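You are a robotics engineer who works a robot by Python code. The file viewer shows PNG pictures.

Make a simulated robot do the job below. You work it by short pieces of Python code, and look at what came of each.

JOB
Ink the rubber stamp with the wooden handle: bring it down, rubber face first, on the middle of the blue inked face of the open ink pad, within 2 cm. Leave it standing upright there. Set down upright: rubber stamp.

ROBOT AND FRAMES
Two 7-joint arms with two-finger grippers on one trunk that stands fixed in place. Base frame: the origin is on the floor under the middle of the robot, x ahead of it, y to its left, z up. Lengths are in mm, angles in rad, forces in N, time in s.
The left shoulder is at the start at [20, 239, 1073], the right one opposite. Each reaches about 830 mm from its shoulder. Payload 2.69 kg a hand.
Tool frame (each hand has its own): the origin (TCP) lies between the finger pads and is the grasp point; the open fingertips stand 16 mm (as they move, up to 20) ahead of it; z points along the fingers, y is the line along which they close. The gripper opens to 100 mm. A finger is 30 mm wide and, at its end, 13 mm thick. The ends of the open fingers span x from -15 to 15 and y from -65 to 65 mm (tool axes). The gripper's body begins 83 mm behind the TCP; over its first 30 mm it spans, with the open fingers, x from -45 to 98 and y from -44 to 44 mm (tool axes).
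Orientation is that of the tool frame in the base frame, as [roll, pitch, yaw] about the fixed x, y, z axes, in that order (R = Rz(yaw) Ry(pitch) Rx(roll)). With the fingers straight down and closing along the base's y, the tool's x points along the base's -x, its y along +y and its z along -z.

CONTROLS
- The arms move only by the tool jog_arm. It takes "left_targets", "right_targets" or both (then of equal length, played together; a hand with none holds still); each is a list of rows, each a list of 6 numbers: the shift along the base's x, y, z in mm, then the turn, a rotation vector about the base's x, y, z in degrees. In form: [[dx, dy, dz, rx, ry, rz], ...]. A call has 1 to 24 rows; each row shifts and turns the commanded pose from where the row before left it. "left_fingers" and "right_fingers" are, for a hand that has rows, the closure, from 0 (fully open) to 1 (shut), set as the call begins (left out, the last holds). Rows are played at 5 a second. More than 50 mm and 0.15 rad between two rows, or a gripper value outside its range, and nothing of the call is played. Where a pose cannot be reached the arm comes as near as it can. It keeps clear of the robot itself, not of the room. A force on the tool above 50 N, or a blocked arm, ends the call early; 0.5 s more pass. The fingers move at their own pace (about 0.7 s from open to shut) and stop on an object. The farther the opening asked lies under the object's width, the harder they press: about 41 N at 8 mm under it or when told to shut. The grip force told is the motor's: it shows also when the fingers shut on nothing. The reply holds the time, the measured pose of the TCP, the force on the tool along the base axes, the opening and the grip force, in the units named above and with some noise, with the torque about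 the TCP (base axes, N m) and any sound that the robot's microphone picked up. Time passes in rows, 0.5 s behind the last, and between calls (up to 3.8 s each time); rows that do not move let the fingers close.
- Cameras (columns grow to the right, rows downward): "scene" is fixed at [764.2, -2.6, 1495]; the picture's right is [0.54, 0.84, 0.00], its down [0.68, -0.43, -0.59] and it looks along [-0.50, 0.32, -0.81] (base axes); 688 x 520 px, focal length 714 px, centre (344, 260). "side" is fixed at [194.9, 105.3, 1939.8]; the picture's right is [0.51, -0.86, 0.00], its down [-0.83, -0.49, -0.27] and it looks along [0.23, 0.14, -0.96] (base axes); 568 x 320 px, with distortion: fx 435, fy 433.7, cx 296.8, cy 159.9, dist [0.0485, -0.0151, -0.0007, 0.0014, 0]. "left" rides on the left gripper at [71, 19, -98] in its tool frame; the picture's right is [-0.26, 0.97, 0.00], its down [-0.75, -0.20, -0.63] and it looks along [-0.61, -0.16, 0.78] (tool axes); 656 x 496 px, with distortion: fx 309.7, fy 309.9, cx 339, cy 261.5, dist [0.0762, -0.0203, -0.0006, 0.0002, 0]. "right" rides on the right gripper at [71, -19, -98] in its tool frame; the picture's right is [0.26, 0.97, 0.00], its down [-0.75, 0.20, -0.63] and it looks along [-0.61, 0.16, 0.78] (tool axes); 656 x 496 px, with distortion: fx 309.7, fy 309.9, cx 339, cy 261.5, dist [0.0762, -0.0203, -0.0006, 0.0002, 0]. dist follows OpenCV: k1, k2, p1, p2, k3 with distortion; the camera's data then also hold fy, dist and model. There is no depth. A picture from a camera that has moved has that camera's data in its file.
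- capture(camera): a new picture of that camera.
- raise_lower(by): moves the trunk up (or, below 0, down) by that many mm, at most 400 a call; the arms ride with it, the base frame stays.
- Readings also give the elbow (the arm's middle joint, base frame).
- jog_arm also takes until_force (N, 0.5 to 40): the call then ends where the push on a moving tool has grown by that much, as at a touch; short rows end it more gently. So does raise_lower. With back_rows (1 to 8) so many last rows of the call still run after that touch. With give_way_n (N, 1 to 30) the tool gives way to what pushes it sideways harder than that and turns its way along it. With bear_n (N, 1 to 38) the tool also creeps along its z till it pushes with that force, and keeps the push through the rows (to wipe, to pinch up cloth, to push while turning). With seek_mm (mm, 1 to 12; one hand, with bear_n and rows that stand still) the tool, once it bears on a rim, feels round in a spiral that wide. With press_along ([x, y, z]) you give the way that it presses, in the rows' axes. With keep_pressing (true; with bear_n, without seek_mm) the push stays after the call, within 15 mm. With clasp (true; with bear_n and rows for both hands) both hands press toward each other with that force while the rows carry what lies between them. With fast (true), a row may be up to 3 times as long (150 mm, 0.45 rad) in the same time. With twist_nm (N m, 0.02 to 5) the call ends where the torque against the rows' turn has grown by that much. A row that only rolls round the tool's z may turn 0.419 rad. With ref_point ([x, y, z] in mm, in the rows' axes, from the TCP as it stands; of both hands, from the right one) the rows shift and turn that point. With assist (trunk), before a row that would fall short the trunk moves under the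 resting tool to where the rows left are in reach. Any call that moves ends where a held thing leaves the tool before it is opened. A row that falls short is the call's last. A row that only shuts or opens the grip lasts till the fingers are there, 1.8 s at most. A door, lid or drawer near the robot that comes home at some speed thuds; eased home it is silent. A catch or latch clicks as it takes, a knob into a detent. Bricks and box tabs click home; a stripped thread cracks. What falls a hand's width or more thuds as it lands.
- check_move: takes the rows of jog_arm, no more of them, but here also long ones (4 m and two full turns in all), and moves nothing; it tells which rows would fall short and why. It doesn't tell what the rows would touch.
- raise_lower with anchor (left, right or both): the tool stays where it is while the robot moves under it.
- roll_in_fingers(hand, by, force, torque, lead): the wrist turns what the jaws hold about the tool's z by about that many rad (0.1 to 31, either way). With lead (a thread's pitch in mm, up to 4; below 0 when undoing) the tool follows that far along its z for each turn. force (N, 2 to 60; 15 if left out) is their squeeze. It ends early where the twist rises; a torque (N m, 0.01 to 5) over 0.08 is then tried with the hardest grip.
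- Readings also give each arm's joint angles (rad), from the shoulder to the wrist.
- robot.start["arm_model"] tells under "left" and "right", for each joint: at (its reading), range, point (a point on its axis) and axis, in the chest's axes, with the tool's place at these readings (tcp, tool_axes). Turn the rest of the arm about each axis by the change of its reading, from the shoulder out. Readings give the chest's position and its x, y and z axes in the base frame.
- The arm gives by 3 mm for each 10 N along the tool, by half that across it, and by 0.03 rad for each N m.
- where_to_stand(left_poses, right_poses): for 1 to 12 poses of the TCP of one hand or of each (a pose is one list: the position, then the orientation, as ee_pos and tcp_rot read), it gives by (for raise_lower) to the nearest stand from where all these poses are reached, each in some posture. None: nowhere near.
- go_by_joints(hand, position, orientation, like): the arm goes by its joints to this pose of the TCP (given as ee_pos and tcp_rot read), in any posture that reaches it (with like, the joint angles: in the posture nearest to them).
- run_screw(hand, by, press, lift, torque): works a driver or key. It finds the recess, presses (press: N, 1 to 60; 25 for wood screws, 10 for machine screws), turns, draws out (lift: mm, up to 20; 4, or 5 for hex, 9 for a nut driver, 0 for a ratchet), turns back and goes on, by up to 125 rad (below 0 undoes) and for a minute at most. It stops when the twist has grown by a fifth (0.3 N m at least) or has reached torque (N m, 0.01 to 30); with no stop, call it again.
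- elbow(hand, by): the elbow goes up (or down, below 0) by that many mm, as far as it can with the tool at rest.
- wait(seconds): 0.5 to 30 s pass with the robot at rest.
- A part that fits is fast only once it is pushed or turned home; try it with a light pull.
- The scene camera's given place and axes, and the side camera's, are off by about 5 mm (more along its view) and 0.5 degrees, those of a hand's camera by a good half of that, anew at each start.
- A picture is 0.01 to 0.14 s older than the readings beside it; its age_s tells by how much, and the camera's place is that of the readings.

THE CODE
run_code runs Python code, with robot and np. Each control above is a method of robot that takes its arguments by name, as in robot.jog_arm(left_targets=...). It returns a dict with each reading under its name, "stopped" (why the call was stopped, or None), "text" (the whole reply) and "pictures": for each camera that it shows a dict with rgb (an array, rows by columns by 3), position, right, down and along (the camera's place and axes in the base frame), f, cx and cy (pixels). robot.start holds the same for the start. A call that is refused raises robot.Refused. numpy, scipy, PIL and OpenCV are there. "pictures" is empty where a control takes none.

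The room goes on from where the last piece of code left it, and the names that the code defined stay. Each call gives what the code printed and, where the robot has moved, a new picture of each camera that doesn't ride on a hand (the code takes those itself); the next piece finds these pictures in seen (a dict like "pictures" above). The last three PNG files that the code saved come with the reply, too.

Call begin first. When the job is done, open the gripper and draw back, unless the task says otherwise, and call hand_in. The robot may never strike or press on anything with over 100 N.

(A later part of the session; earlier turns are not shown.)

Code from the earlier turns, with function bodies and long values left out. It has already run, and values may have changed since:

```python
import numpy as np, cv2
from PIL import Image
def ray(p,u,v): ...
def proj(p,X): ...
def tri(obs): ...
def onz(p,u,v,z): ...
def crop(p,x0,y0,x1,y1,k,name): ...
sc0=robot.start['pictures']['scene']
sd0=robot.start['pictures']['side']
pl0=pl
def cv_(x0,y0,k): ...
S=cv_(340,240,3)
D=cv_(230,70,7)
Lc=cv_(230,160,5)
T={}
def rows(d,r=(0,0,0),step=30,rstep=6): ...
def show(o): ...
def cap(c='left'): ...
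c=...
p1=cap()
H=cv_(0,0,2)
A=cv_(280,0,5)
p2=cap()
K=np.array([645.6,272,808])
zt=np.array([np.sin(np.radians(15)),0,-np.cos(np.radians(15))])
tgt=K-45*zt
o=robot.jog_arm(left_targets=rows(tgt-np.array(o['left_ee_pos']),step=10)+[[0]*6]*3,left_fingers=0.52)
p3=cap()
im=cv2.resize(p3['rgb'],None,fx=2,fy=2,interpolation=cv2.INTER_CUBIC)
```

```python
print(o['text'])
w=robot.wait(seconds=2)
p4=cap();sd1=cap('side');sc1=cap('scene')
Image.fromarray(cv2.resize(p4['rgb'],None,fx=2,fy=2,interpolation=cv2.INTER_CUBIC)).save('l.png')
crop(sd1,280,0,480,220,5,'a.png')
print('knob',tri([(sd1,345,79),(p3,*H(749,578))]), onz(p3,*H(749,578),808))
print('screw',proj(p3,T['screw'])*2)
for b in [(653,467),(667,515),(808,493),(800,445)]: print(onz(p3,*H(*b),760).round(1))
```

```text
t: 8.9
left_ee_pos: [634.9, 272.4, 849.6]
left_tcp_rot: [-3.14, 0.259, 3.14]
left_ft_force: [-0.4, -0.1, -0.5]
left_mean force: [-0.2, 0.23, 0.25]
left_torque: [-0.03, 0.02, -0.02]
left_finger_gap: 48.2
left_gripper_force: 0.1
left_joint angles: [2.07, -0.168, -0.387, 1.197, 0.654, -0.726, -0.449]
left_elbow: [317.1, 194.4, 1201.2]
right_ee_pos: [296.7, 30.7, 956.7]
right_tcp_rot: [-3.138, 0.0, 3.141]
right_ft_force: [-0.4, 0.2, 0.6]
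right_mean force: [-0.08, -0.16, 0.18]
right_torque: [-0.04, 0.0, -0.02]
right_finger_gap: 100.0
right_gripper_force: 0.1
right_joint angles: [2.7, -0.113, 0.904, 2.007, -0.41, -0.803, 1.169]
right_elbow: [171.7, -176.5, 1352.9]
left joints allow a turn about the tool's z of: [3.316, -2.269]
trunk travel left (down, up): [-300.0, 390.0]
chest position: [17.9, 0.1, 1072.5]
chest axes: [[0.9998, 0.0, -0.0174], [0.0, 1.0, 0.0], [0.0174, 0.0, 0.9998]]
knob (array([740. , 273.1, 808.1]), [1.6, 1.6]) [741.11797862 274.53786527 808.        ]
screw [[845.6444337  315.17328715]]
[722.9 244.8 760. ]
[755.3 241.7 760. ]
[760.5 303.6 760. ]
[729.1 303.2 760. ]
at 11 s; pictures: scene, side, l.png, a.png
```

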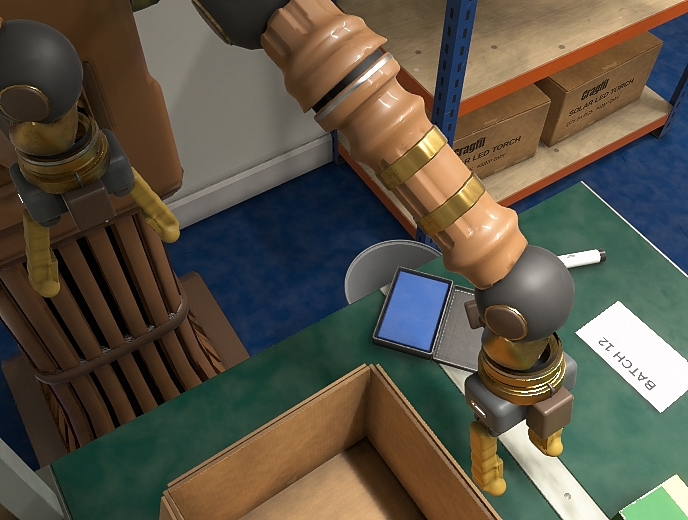

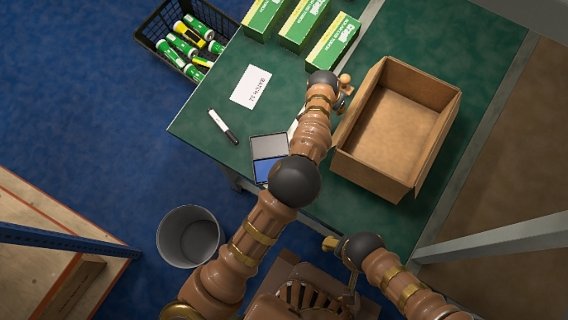

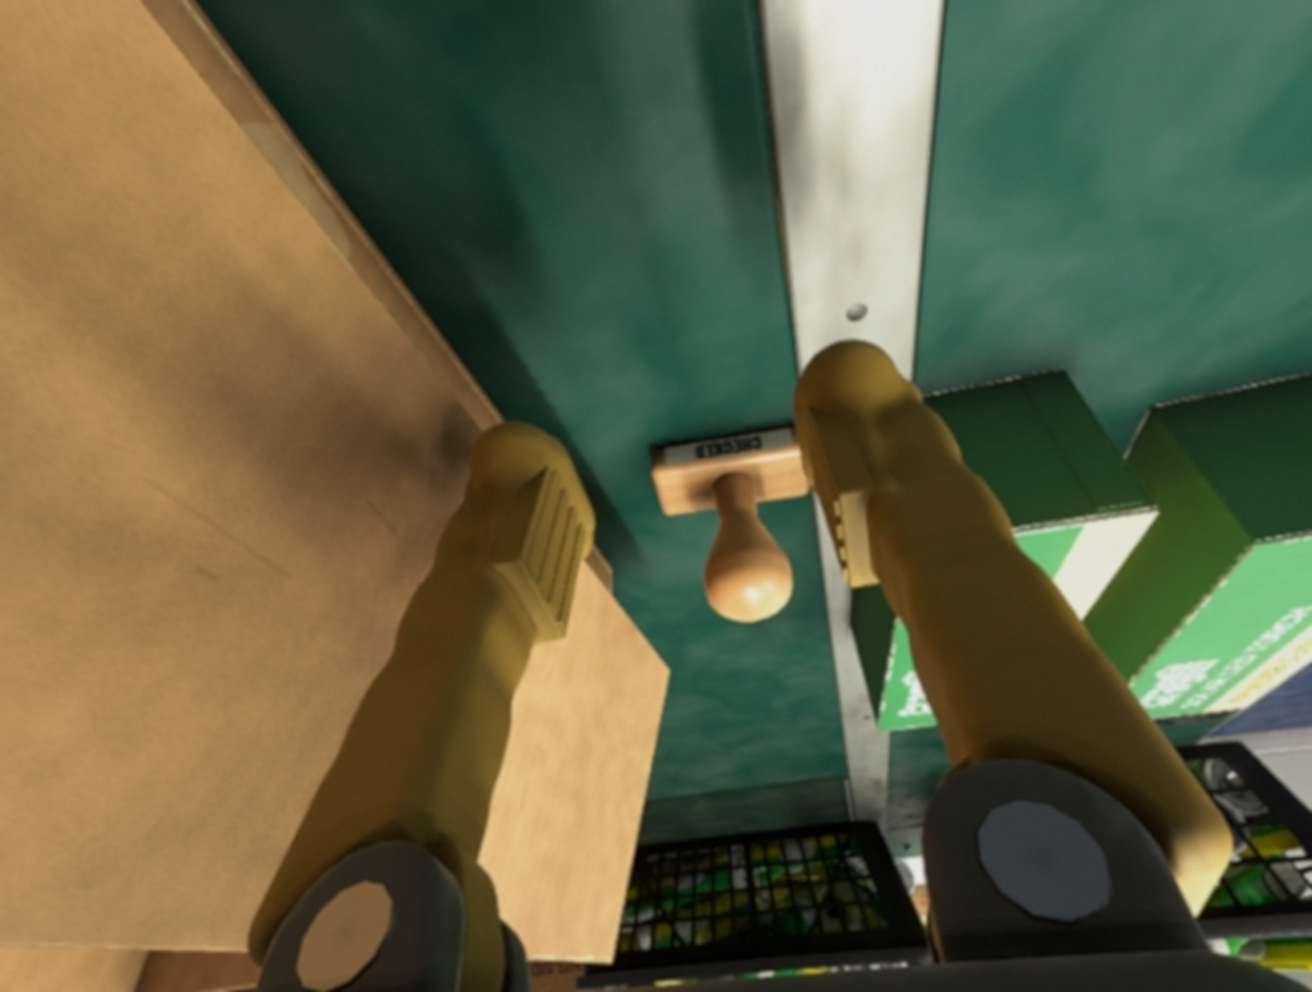

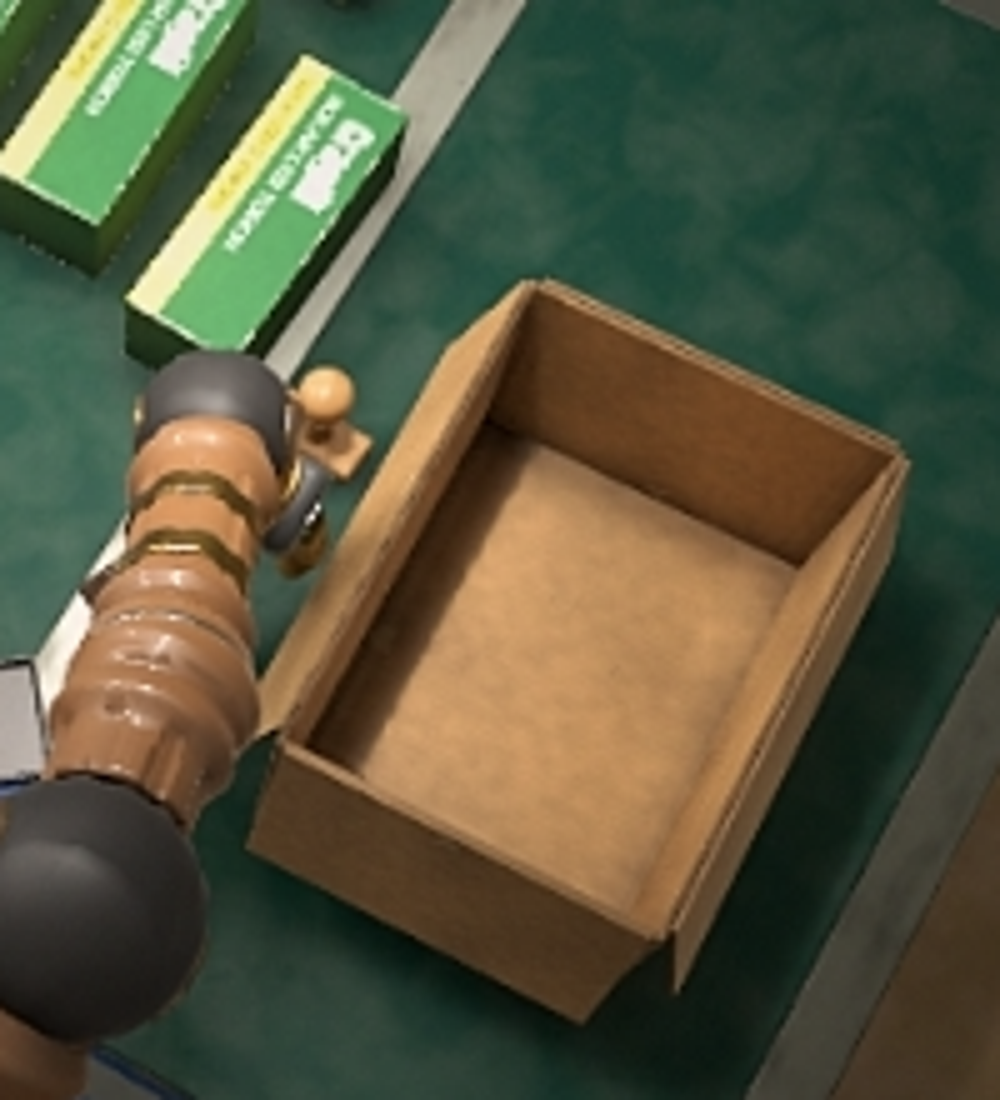

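```python
K=np.array([740.5,273.5,808.])
cur=np.array(w['left_ee_pos'])
for th in (30,35,40,45):
    zt=np.array([np.sin(np.radians(th)),0,-np.cos(np.radians(th))])
    r=[[0,0,0,0,-(th-15),0],list(K-45*zt-cur)+[0,0,0],list(45*zt)+[0,0,0],[0,0,50,0,0,0],[-120,20,20,0,0,0],[-201,25,0,0,0,45],[0,0,-56,0,0,0]]
    print(th,robot.check_move(left_targets=r)['text'])
```

```text
30 left hand would fall short: row 3 (row 3: the arm is stretched; short by 6.0 mm and 0.0 rad; another posture of the arm reaches the last pose; with assist the robot looks for a place from which the rows are in reach)
35 every row is in reach
40 every row is in reach
45 every row is in reach
at 11 s; pictures: scene, side
```

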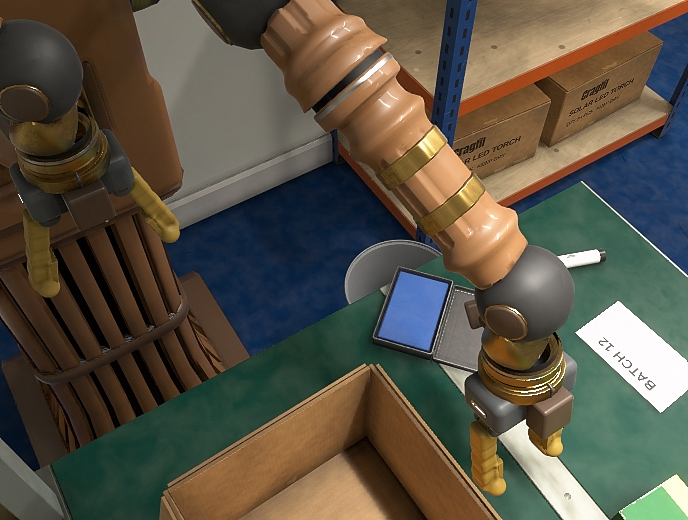

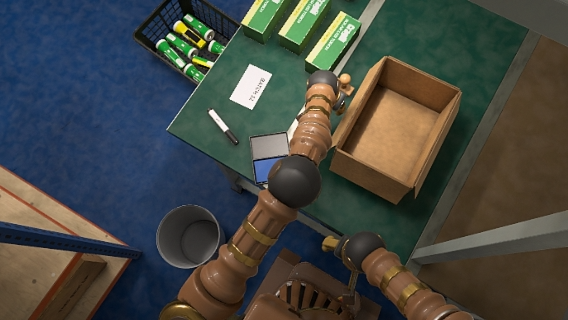

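```python
th=38
zt=np.array([np.sin(np.radians(th)),0,-np.cos(np.radians(th))])
tgt=K-55*zt+[0,1,0]
o=robot.jog_arm(left_targets=rows(tgt-cur,[0,-(th-15),0],step=8,rstep=2)+[[0]*6]*3);show(o);print(tgt)
def look(marks,name='l.png'):
    p=cap();im=cv2.resize(p['rgb'],None,fx=2,fy=2,interpolation=cv2.INTER_CUBIC)
    for X in marks:
        u,v=proj(p,X)[0];cv2.drawMarker(im,(int(2*u+.5),int(2*v+.5)),(255,0,0),0,14,1)
    Image.fromarray(im).save(name);return p
p5=look([K,o['left_ee_pos']])
```

```text
{'stopped': None, 't': 14.8, 'left_ee_pos': [707.6, 275.9, 852.0], 'left_tcp_rot': [-3.138, 0.66, -3.137], 'left_ft_force': [0.6, -0.5, 0.4], 'left_mean force': [0.14, 0.17, 0.04], 'left_torque': [-0.01, 0.03, 0.0], 'left_finger_gap': 48.2, 'left_gripper_force': 0.1, 'left_joint angles': [2.039, -0.038, -0.188, 1.178, 0.784, -0.251, -0.688], 'left_elbow': [323.4, 230.6, 1188.7], "left joints allow a turn about the tool's z of": [3.665, -3.84], 'chest position': [19.2, -1.0, 1071.3]}
[706.63861886 274.5        851.34059145]
at 15 s; pictures: scene, side, l.png
```

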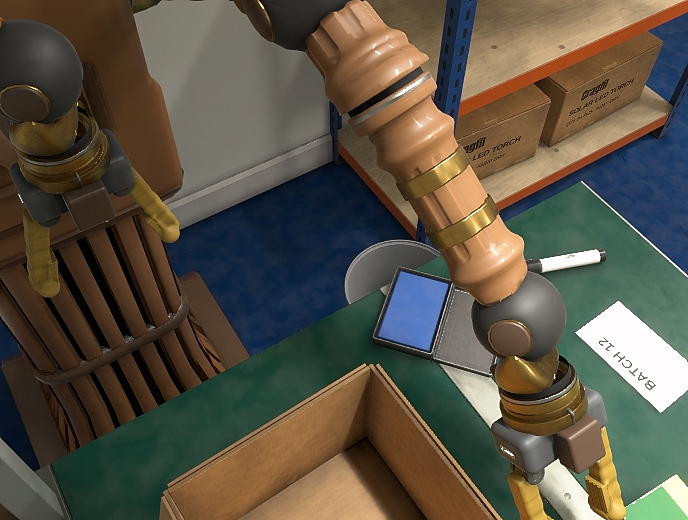

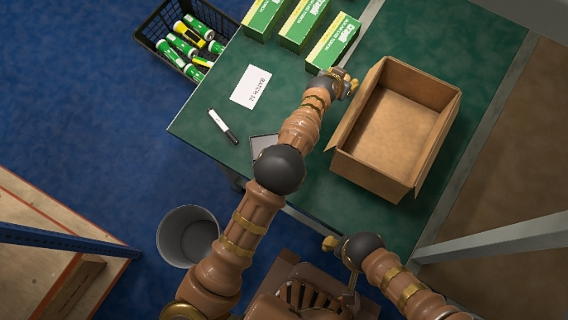

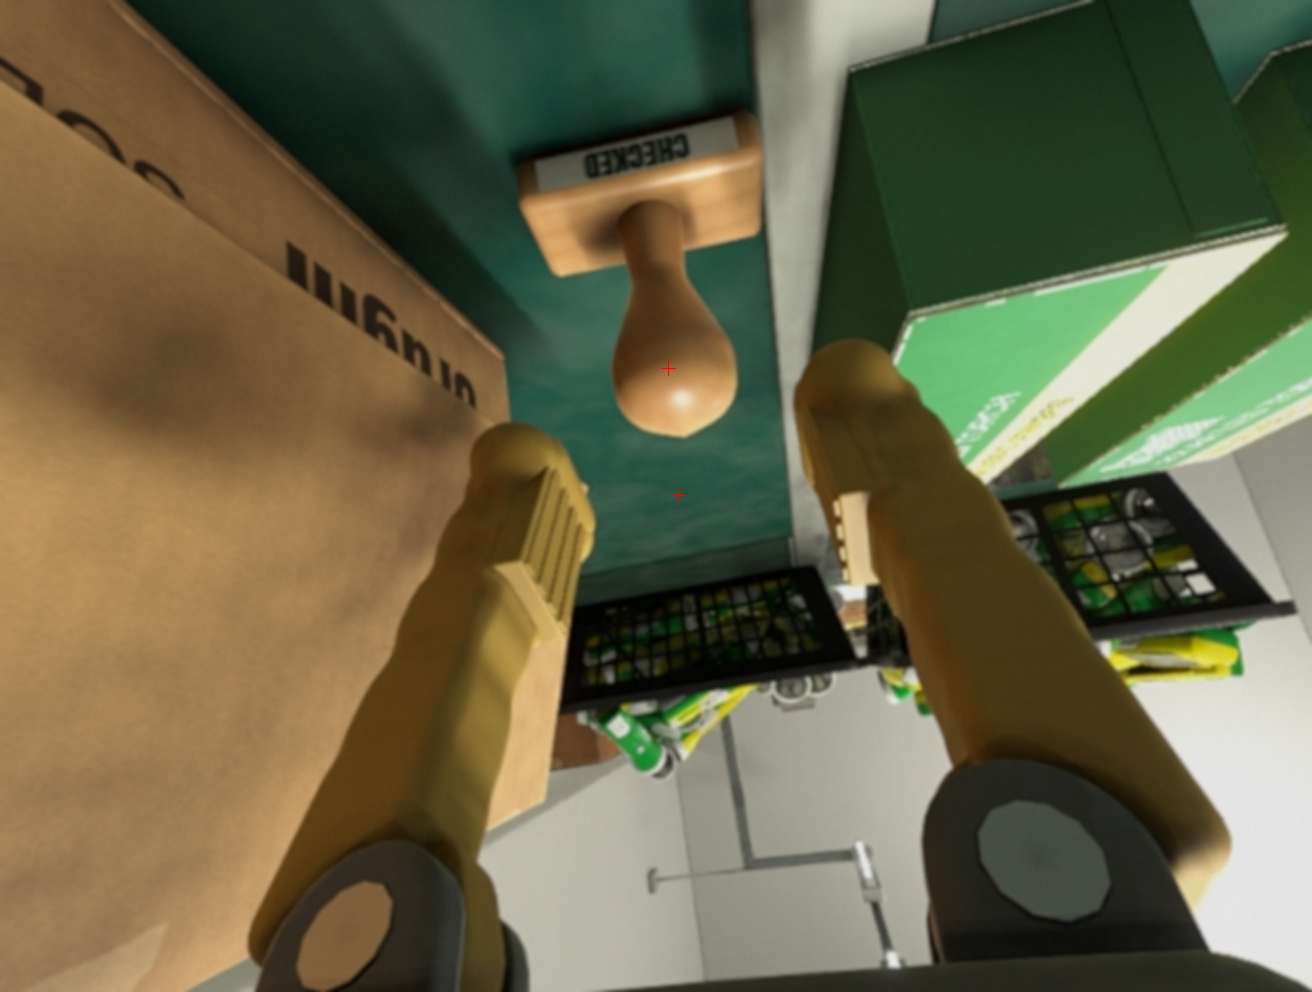

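```python
print(tri([(p4,*H(749,578)),(p5,*H(676,374)),(sd1,*A(325,394))]))
cur=np.array(o['left_ee_pos'])
o=robot.jog_arm(left_targets=rows(K+1*zt-cur,step=6)+[[0]*6]*2,until_force=4);show(o)
p6=look([K,o['left_ee_pos']])
```

```text
(array([740.4, 274.4, 809. ]), [0.6, 1.1, 1.1])
{'stopped': None, 't': 17.7, 'left_ee_pos': [741.9, 274.7, 806.8], 'left_tcp_rot': [-3.14, 0.659, -3.139], 'left_ft_force': [-0.3, -0.7, -0.2], 'left_mean force': [-0.17, -0.18, 0.05], 'left_torque': [-0.02, 0.04, 0.02], 'left_finger_gap': 48.2, 'left_gripper_force': 0.0, 'left_joint angles': [1.812, -0.065, -0.297, 0.866, 0.766, -0.351, -0.546], 'left_elbow': [339.5, 227.4, 1118.6], "left joints allow a turn about the tool's z of": [3.316, -3.665], 'chest position': [19.2, -0.9, 1071.3]}
at 18 s; pictures: scene, side, l.png
```

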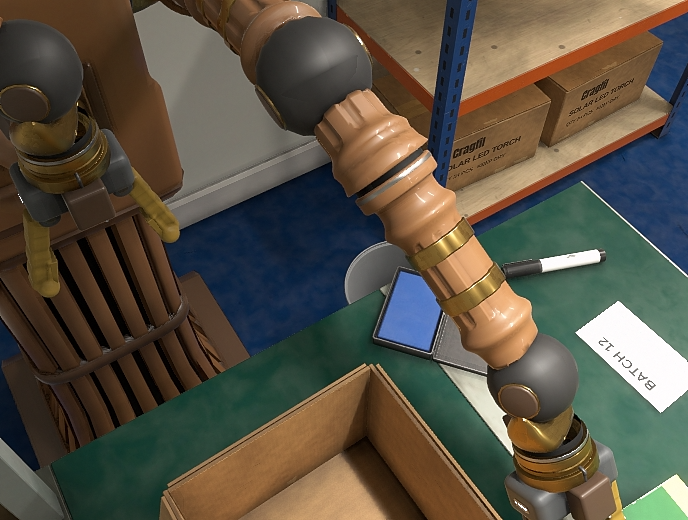

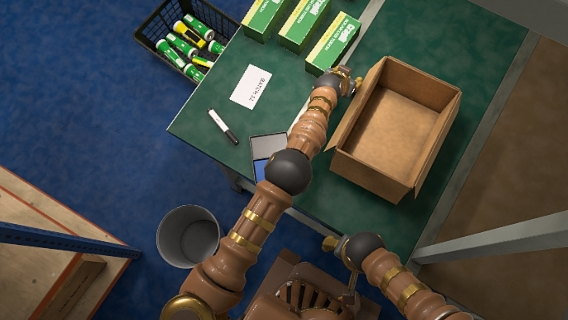

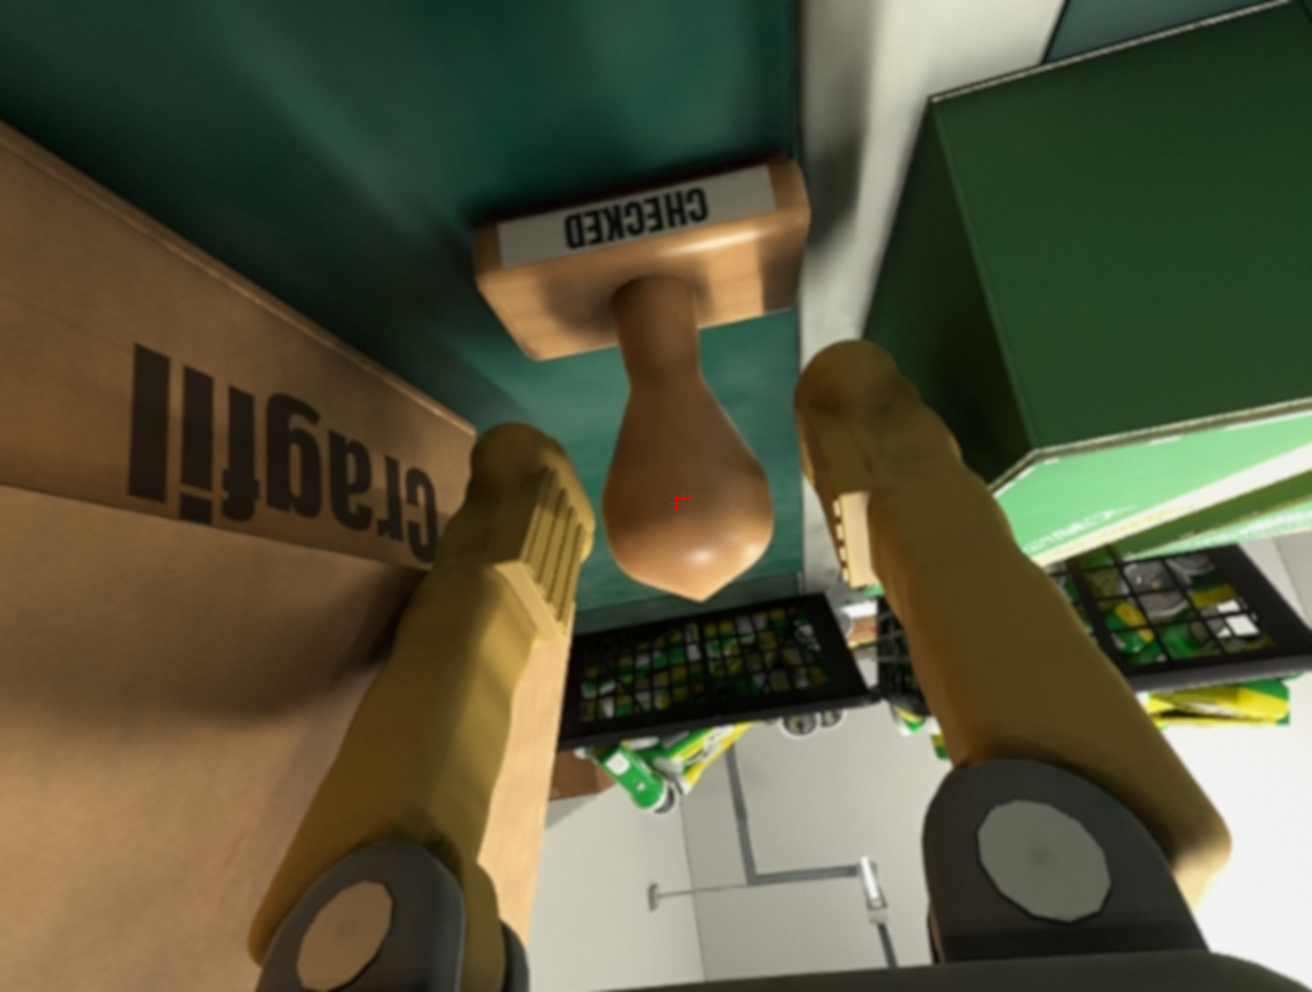

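```python
o=robot.jog_arm(left_targets=[[0]*6]*3,left_fingers=0.64);show(o)
o=robot.jog_arm(left_targets=[[0]*6]*4,left_fingers=0.78);show(o)
p7=look([o['left_ee_pos']])
```

```text
{'stopped': None, 't': 18.7, 'left_ee_pos': [741.8, 274.7, 806.8], 'left_tcp_rot': [-3.137, 0.66, -3.138], 'left_ft_force': [-0.1, -0.5, -0.3], 'left_mean force': [0.02, 0.02, -0.06], 'left_torque': [0.0, 0.0, 0.03], 'left_finger_gap': 35.9, 'left_gripper_force': 0.0, 'left_joint angles': [1.813, -0.059, -0.286, 0.869, 0.768, -0.346, -0.559], 'left_elbow': [339.9, 228.2, 1120.7], "left joints allow a turn about the tool's z of": [3.316, -3.665], 'chest position': [19.2, -1.0, 1071.3]}
{'stopped': None, 't': 19.9, 'left_ee_pos': [742.0, 274.9, 807.0], 'left_tcp_rot': [-3.137, 0.657, 3.139], 'left_ft_force': [-0.5, -0.9, 1.3], 'left_mean force': [0.23, 0.07, 0.8], 'left_torque': [0.0, 0.0, -0.01], 'left_finger_gap': 22.6, 'left_gripper_force': 1.4, 'left_joint angles': [1.81, -0.061, -0.293, 0.862, 0.764, -0.356, -0.553], 'left_elbow': [339.9, 228.2, 1120.7], "left joints allow a turn about the tool's z of": [3.316, -3.665], 'chest position': [19.1, -1.0, 1071.3]}
at 20 s; pictures: scene, side, l.png
```

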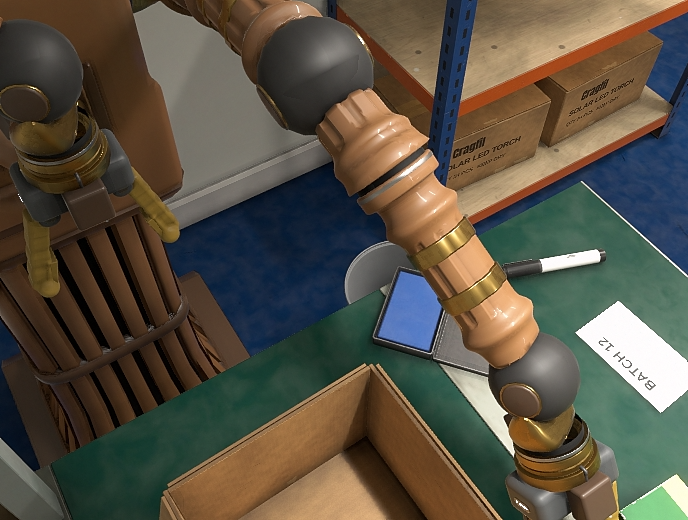

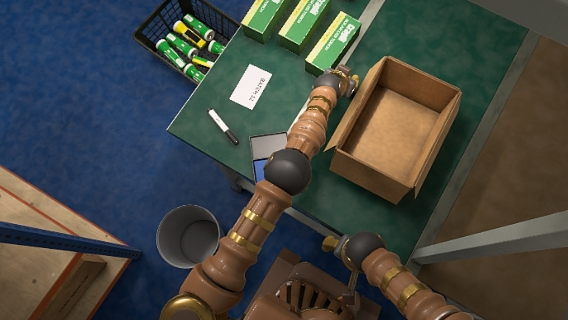

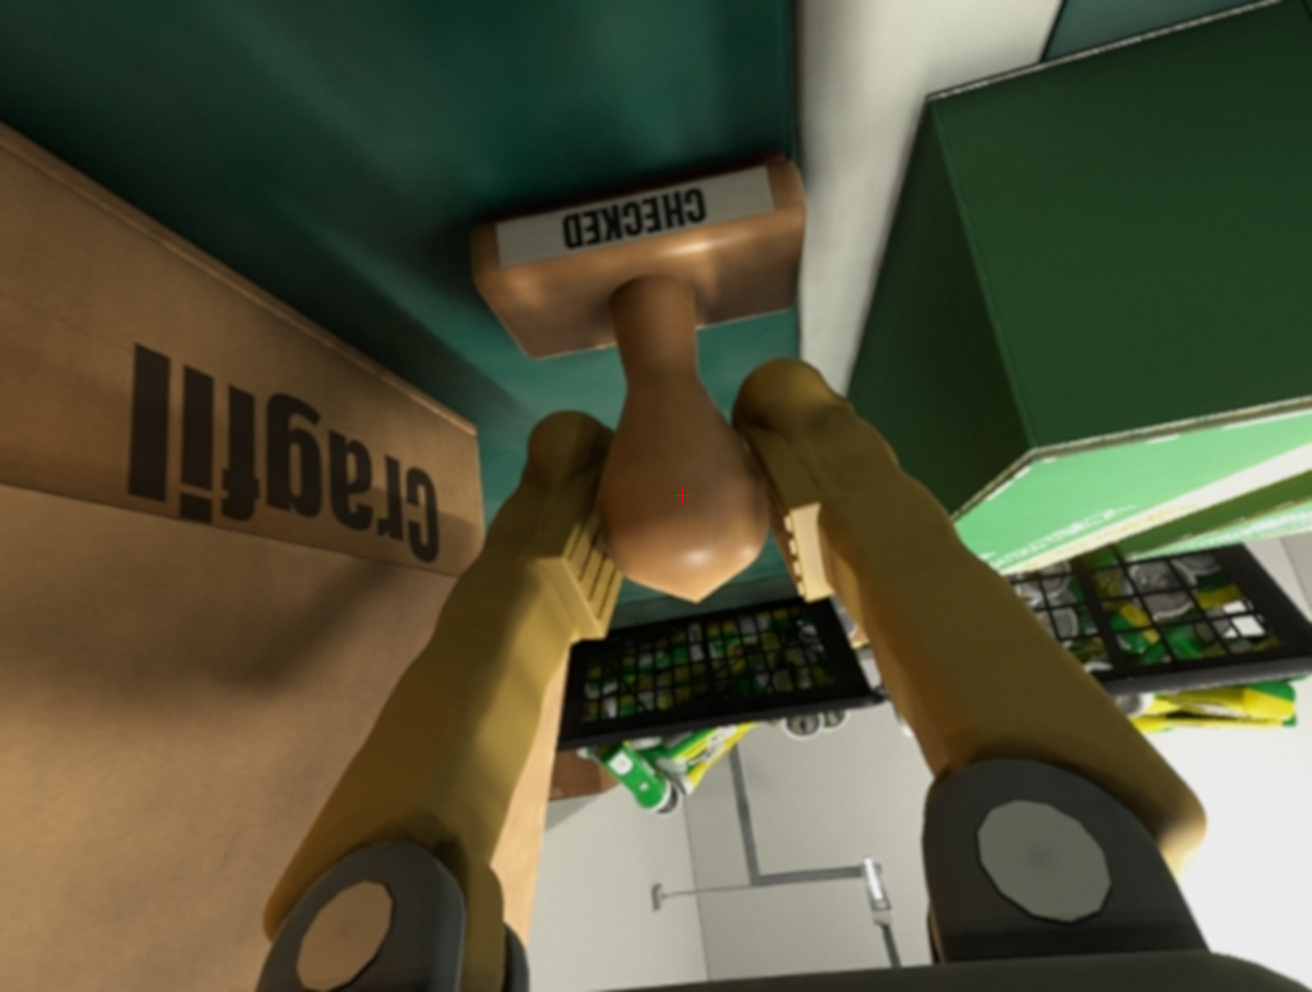

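```python
o=robot.jog_arm(left_targets=[[0]*6]*4,left_fingers=0.85);show(o)
p8=look([o['left_ee_pos']],'a.png')
if o['left_gripper_force']>12:
    o=robot.jog_arm(left_targets=rows([0,0,15],step=4)+[[0]*6]*3);show(o)
    p9=look([o['left_ee_pos']])
```

```text
{'stopped': None, 't': 21.3, 'left_ee_pos': [742.1, 274.2, 806.8], 'left_tcp_rot': [-3.138, 0.652, -3.14], 'left_ft_force': [-0.7, -0.5, 1.0], 'left_mean force': [0.03, 0.66, 1.04], 'left_torque': [-0.02, 0.03, 0.03], 'left_finger_gap': 20.7, 'left_gripper_force': 24.6, 'left_joint angles': [1.808, -0.063, -0.298, 0.857, 0.763, -0.363, -0.543], 'left_elbow': [338.3, 223.9, 1117.1], "left joints allow a turn about the tool's z of": [3.316, -3.665], 'chest position': [19.1, -1.0, 1071.3]}
{'stopped': None, 't': 22.8, 'left_ee_pos': [741.3, 272.9, 822.3], 'left_tcp_rot': [-3.138, 0.652, -3.14], 'left_ft_force': [-0.4, 0.2, -0.6], 'left_mean force': [-0.22, 0.18, -0.35], 'left_torque': [-0.02, -0.01, 0.03], 'left_finger_gap': 20.7, 'left_gripper_force': 24.7, 'left_joint angles': [1.848, -0.068, -0.3, 0.888, 0.757, -0.372, -0.541], 'left_elbow': [338.9, 226.4, 1133.1], "left joints allow a turn about the tool's z of": [3.316, -3.665], 'chest position': [19.2, -1.0, 1071.3]}
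at 23 s; pictures: scene, side, a.png, l.png
```

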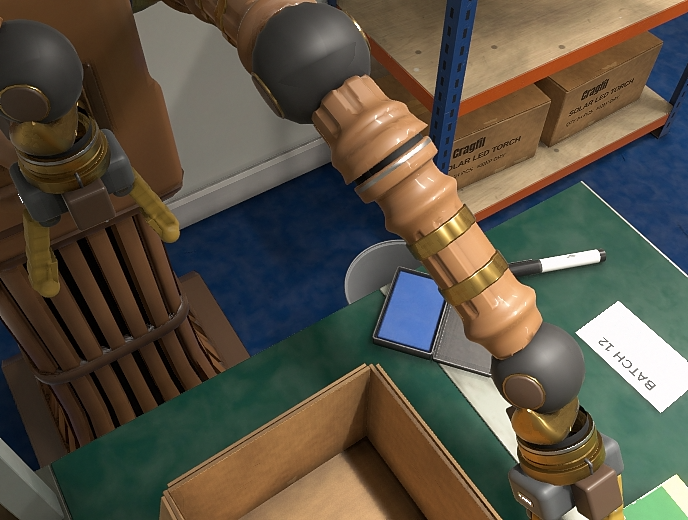

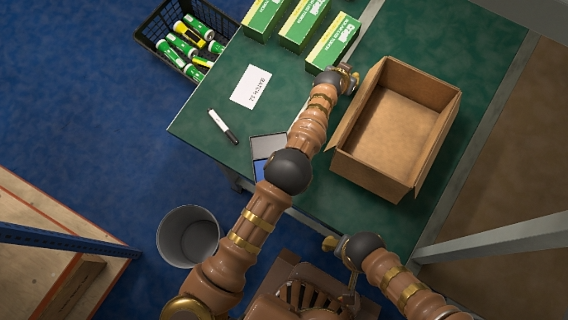

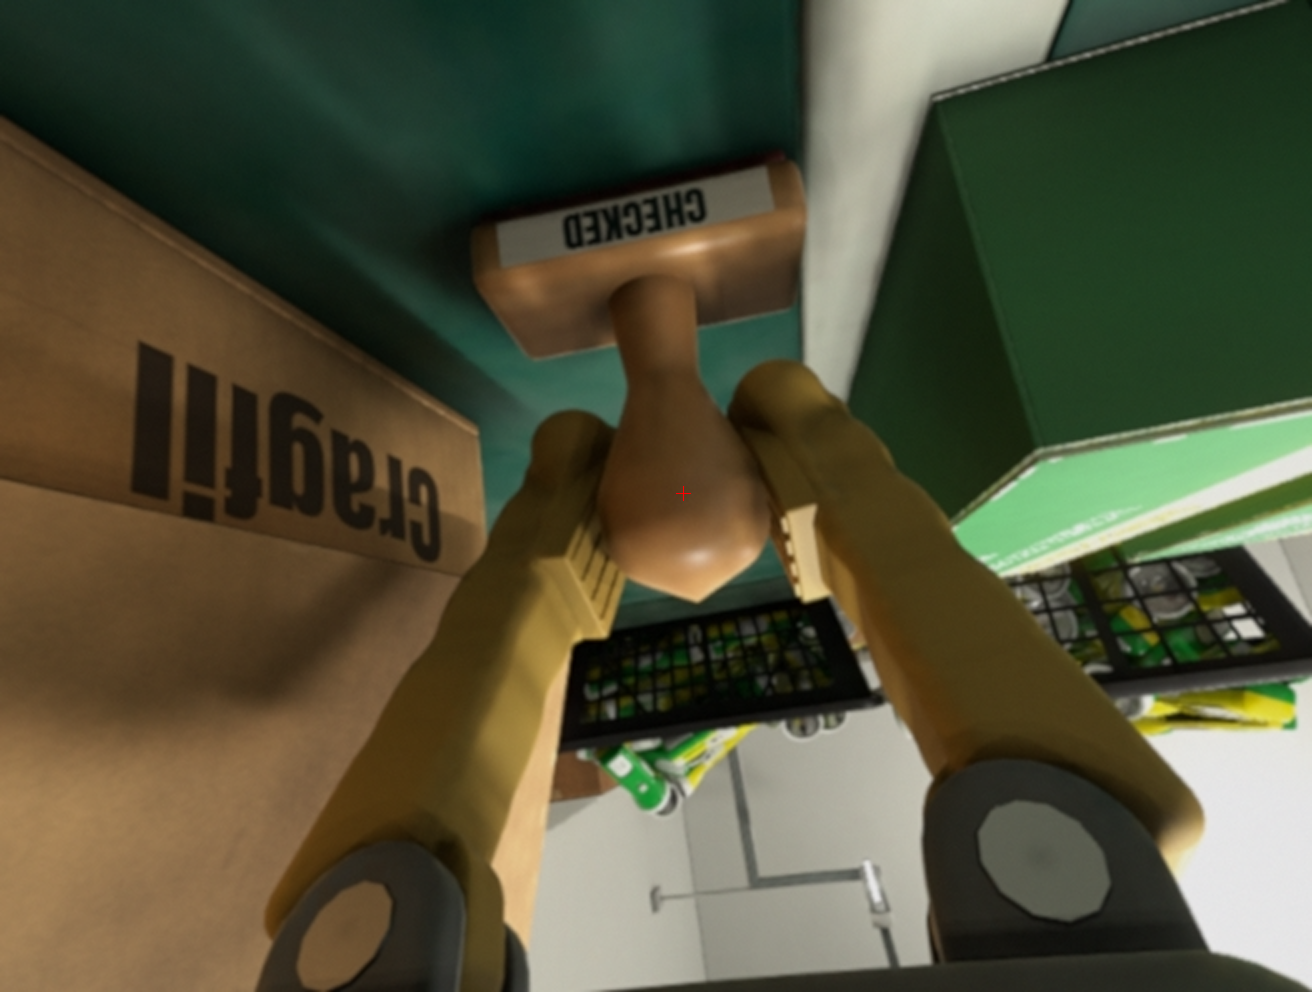

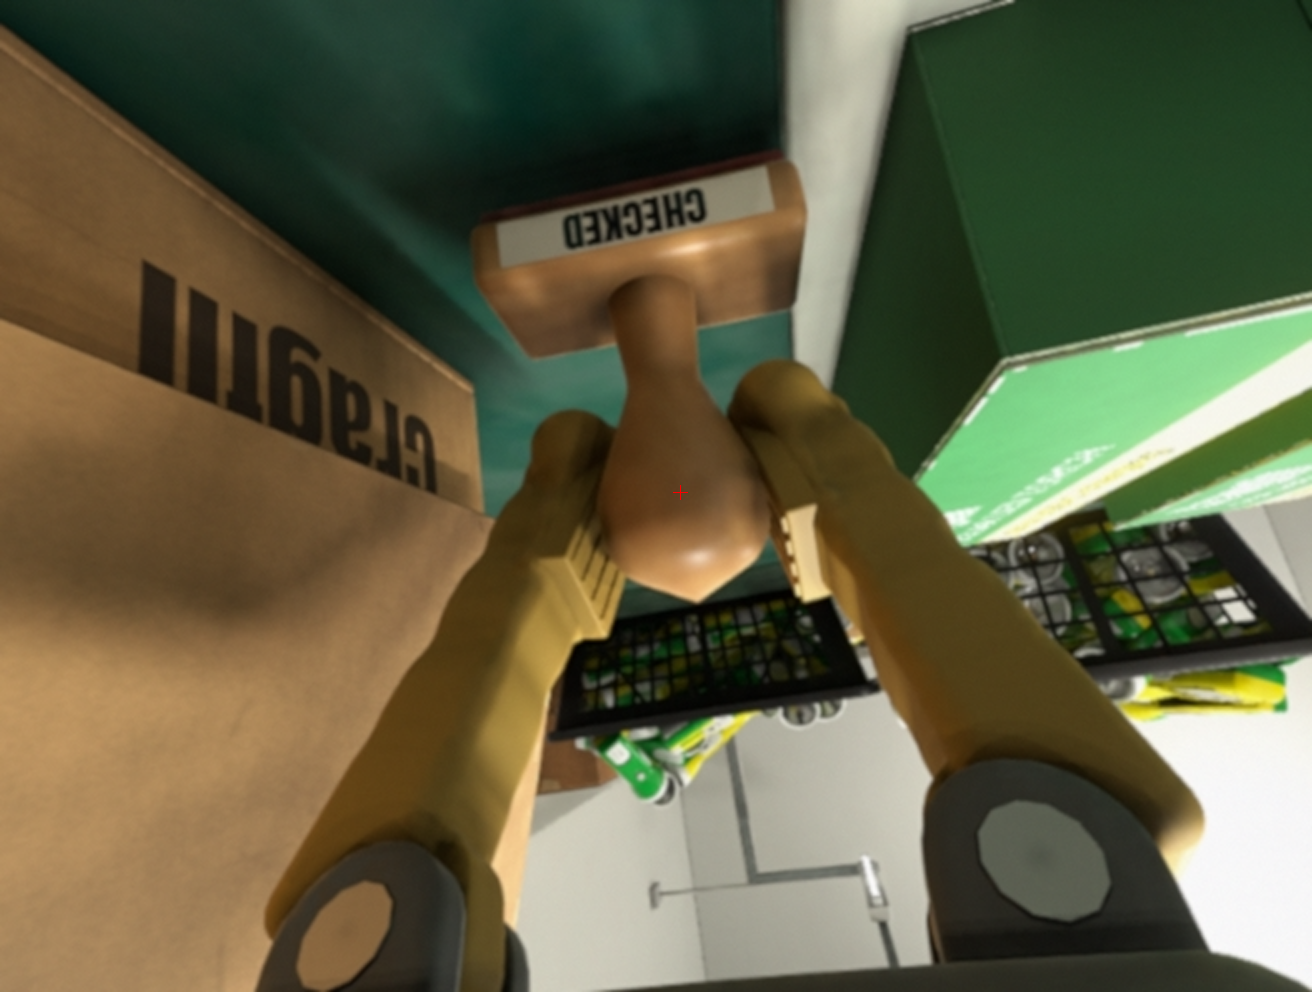

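```python
r1=rows([-15,5,50],step=10)+rows([-120,25,10],step=15)+rows([-140,12,0],step=18)
r2=rows([-47,3,-15],[0,0,44],step=15,rstep=3.5)
print(len(r1),robot.check_move(left_targets=[[-15,5,50,0,0,0],[-120,25,10,0,0,0],[-140,12,0,0,0,0],[-47,3,-15,0,0,44],[0,0,-50,0,0,0]])['text'])
o=robot.jog_arm(left_targets=r1);show(o)
if o['stopped'] is None:
    o=robot.jog_arm(left_targets=r2+[[0]*6]*3);show(o)
P=np.mean([T['c%d'%i] for i in(1,2,3,4)],0)
p10=look([T['c%d'%i] for i in(1,2,3,4)]+[P])
```

```text
23 every row is in reach
{'stopped': None, 't': 28.9, 'left_ee_pos': [466.0, 315.5, 879.9], 'left_tcp_rot': [-3.136, 0.66, -3.139], 'left_ft_force': [0.2, 0.0, -0.9], 'left_torque': [-0.03, -0.05, -0.02], 'left_finger_gap': 20.7, 'left_gripper_force': 24.8, 'left_joint angles': [2.615, 0.583, 0.026, 2.281, 0.52, 0.452, -1.019], 'left_elbow': [181.1, 416.2, 1290.4], "left joints allow a turn about the tool's z of": [3.665, -4.887], 'chest position': [18.8, 0.9, 1072.8]}
{'stopped': None, 't': 32.2, 'left_ee_pos': [420.6, 318.0, 866.2], 'left_tcp_rot': [-3.135, 0.662, -2.377], 'left_ft_force': [0.0, 0.3, -0.4], 'left_mean force': [-0.2, 0.08, -0.28], 'left_torque': [0.01, 0.02, -0.01], 'left_finger_gap': 20.7, 'left_gripper_force': 25.0, 'left_joint angles': [2.492, 0.339, 0.216, 2.354, 1.07, 0.887, -0.517], 'left_elbow': [228.6, 340.5, 1303.3], "left joints allow a turn about the tool's z of": [2.618, -4.014], 'chest position': [18.8, 0.9, 1072.8]}
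at 32 s; pictures: scene, side, l.png
```

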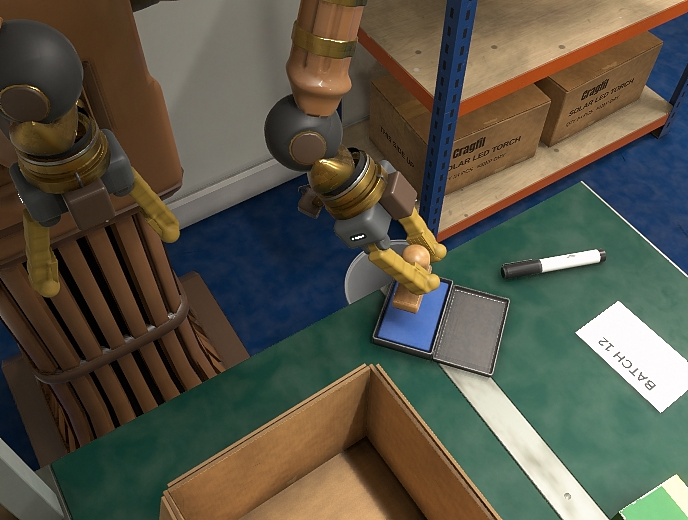

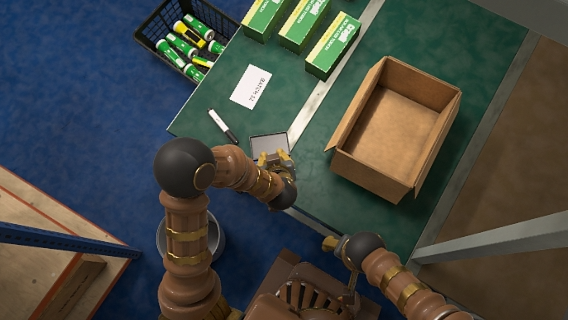

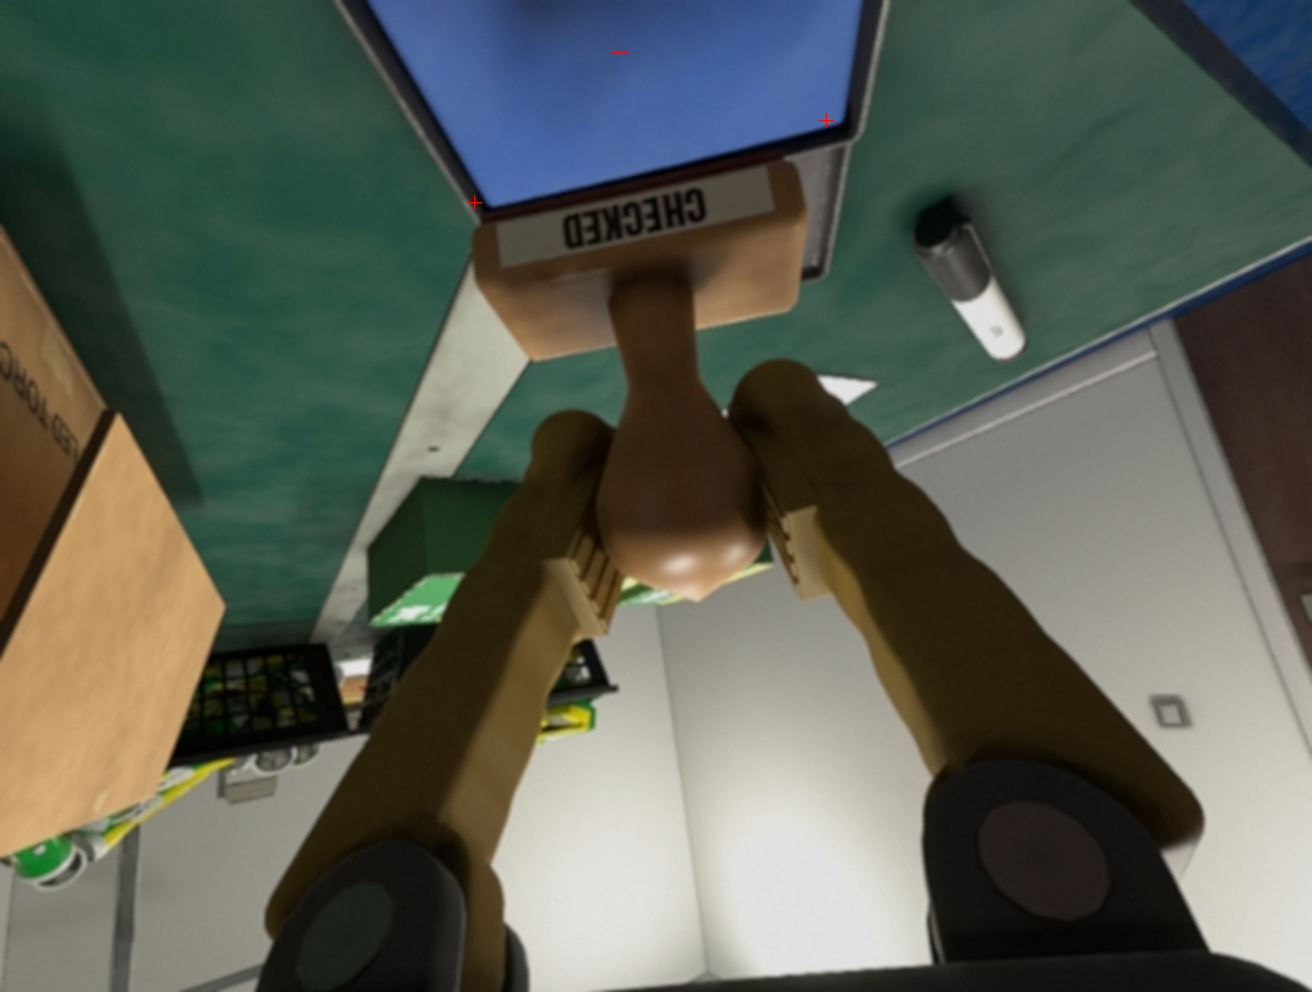

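```python
cur=np.array(o['left_ee_pos'])
o=robot.jog_arm(left_targets=rows(np.array([419.0,320.0,832])-cur,step=5)+[[0]*6]*3,until_force=4);show(o)
p11=look([T['c%d'%i] for i in(1,2,3,4)]+[P])
sc2=cap('scene');crop(sc2,340,220,520,390,6,'s.png')
```

```text
{'stopped': None, 't': 34.4, 'left_ee_pos': [417.8, 320.3, 832.1], 'left_tcp_rot': [-3.135, 0.662, -2.377], 'left_ft_force': [0.6, -0.8, 0.1], 'left_mean force': [0.0, -0.02, -0.57], 'left_torque': [0.02, -0.01, 0.06], 'left_finger_gap': 20.7, 'left_gripper_force': 24.7, 'left_joint angles': [2.372, 0.353, 0.211, 2.337, 0.949, 0.929, -0.414], 'left_elbow': [252.1, 342.1, 1272.4], "left joints allow a turn about the tool's z of": [2.269, -4.014], 'chest position': [18.8, 0.9, 1072.8]}
at 34 s; pictures: scene, side, l.png, s.png
```

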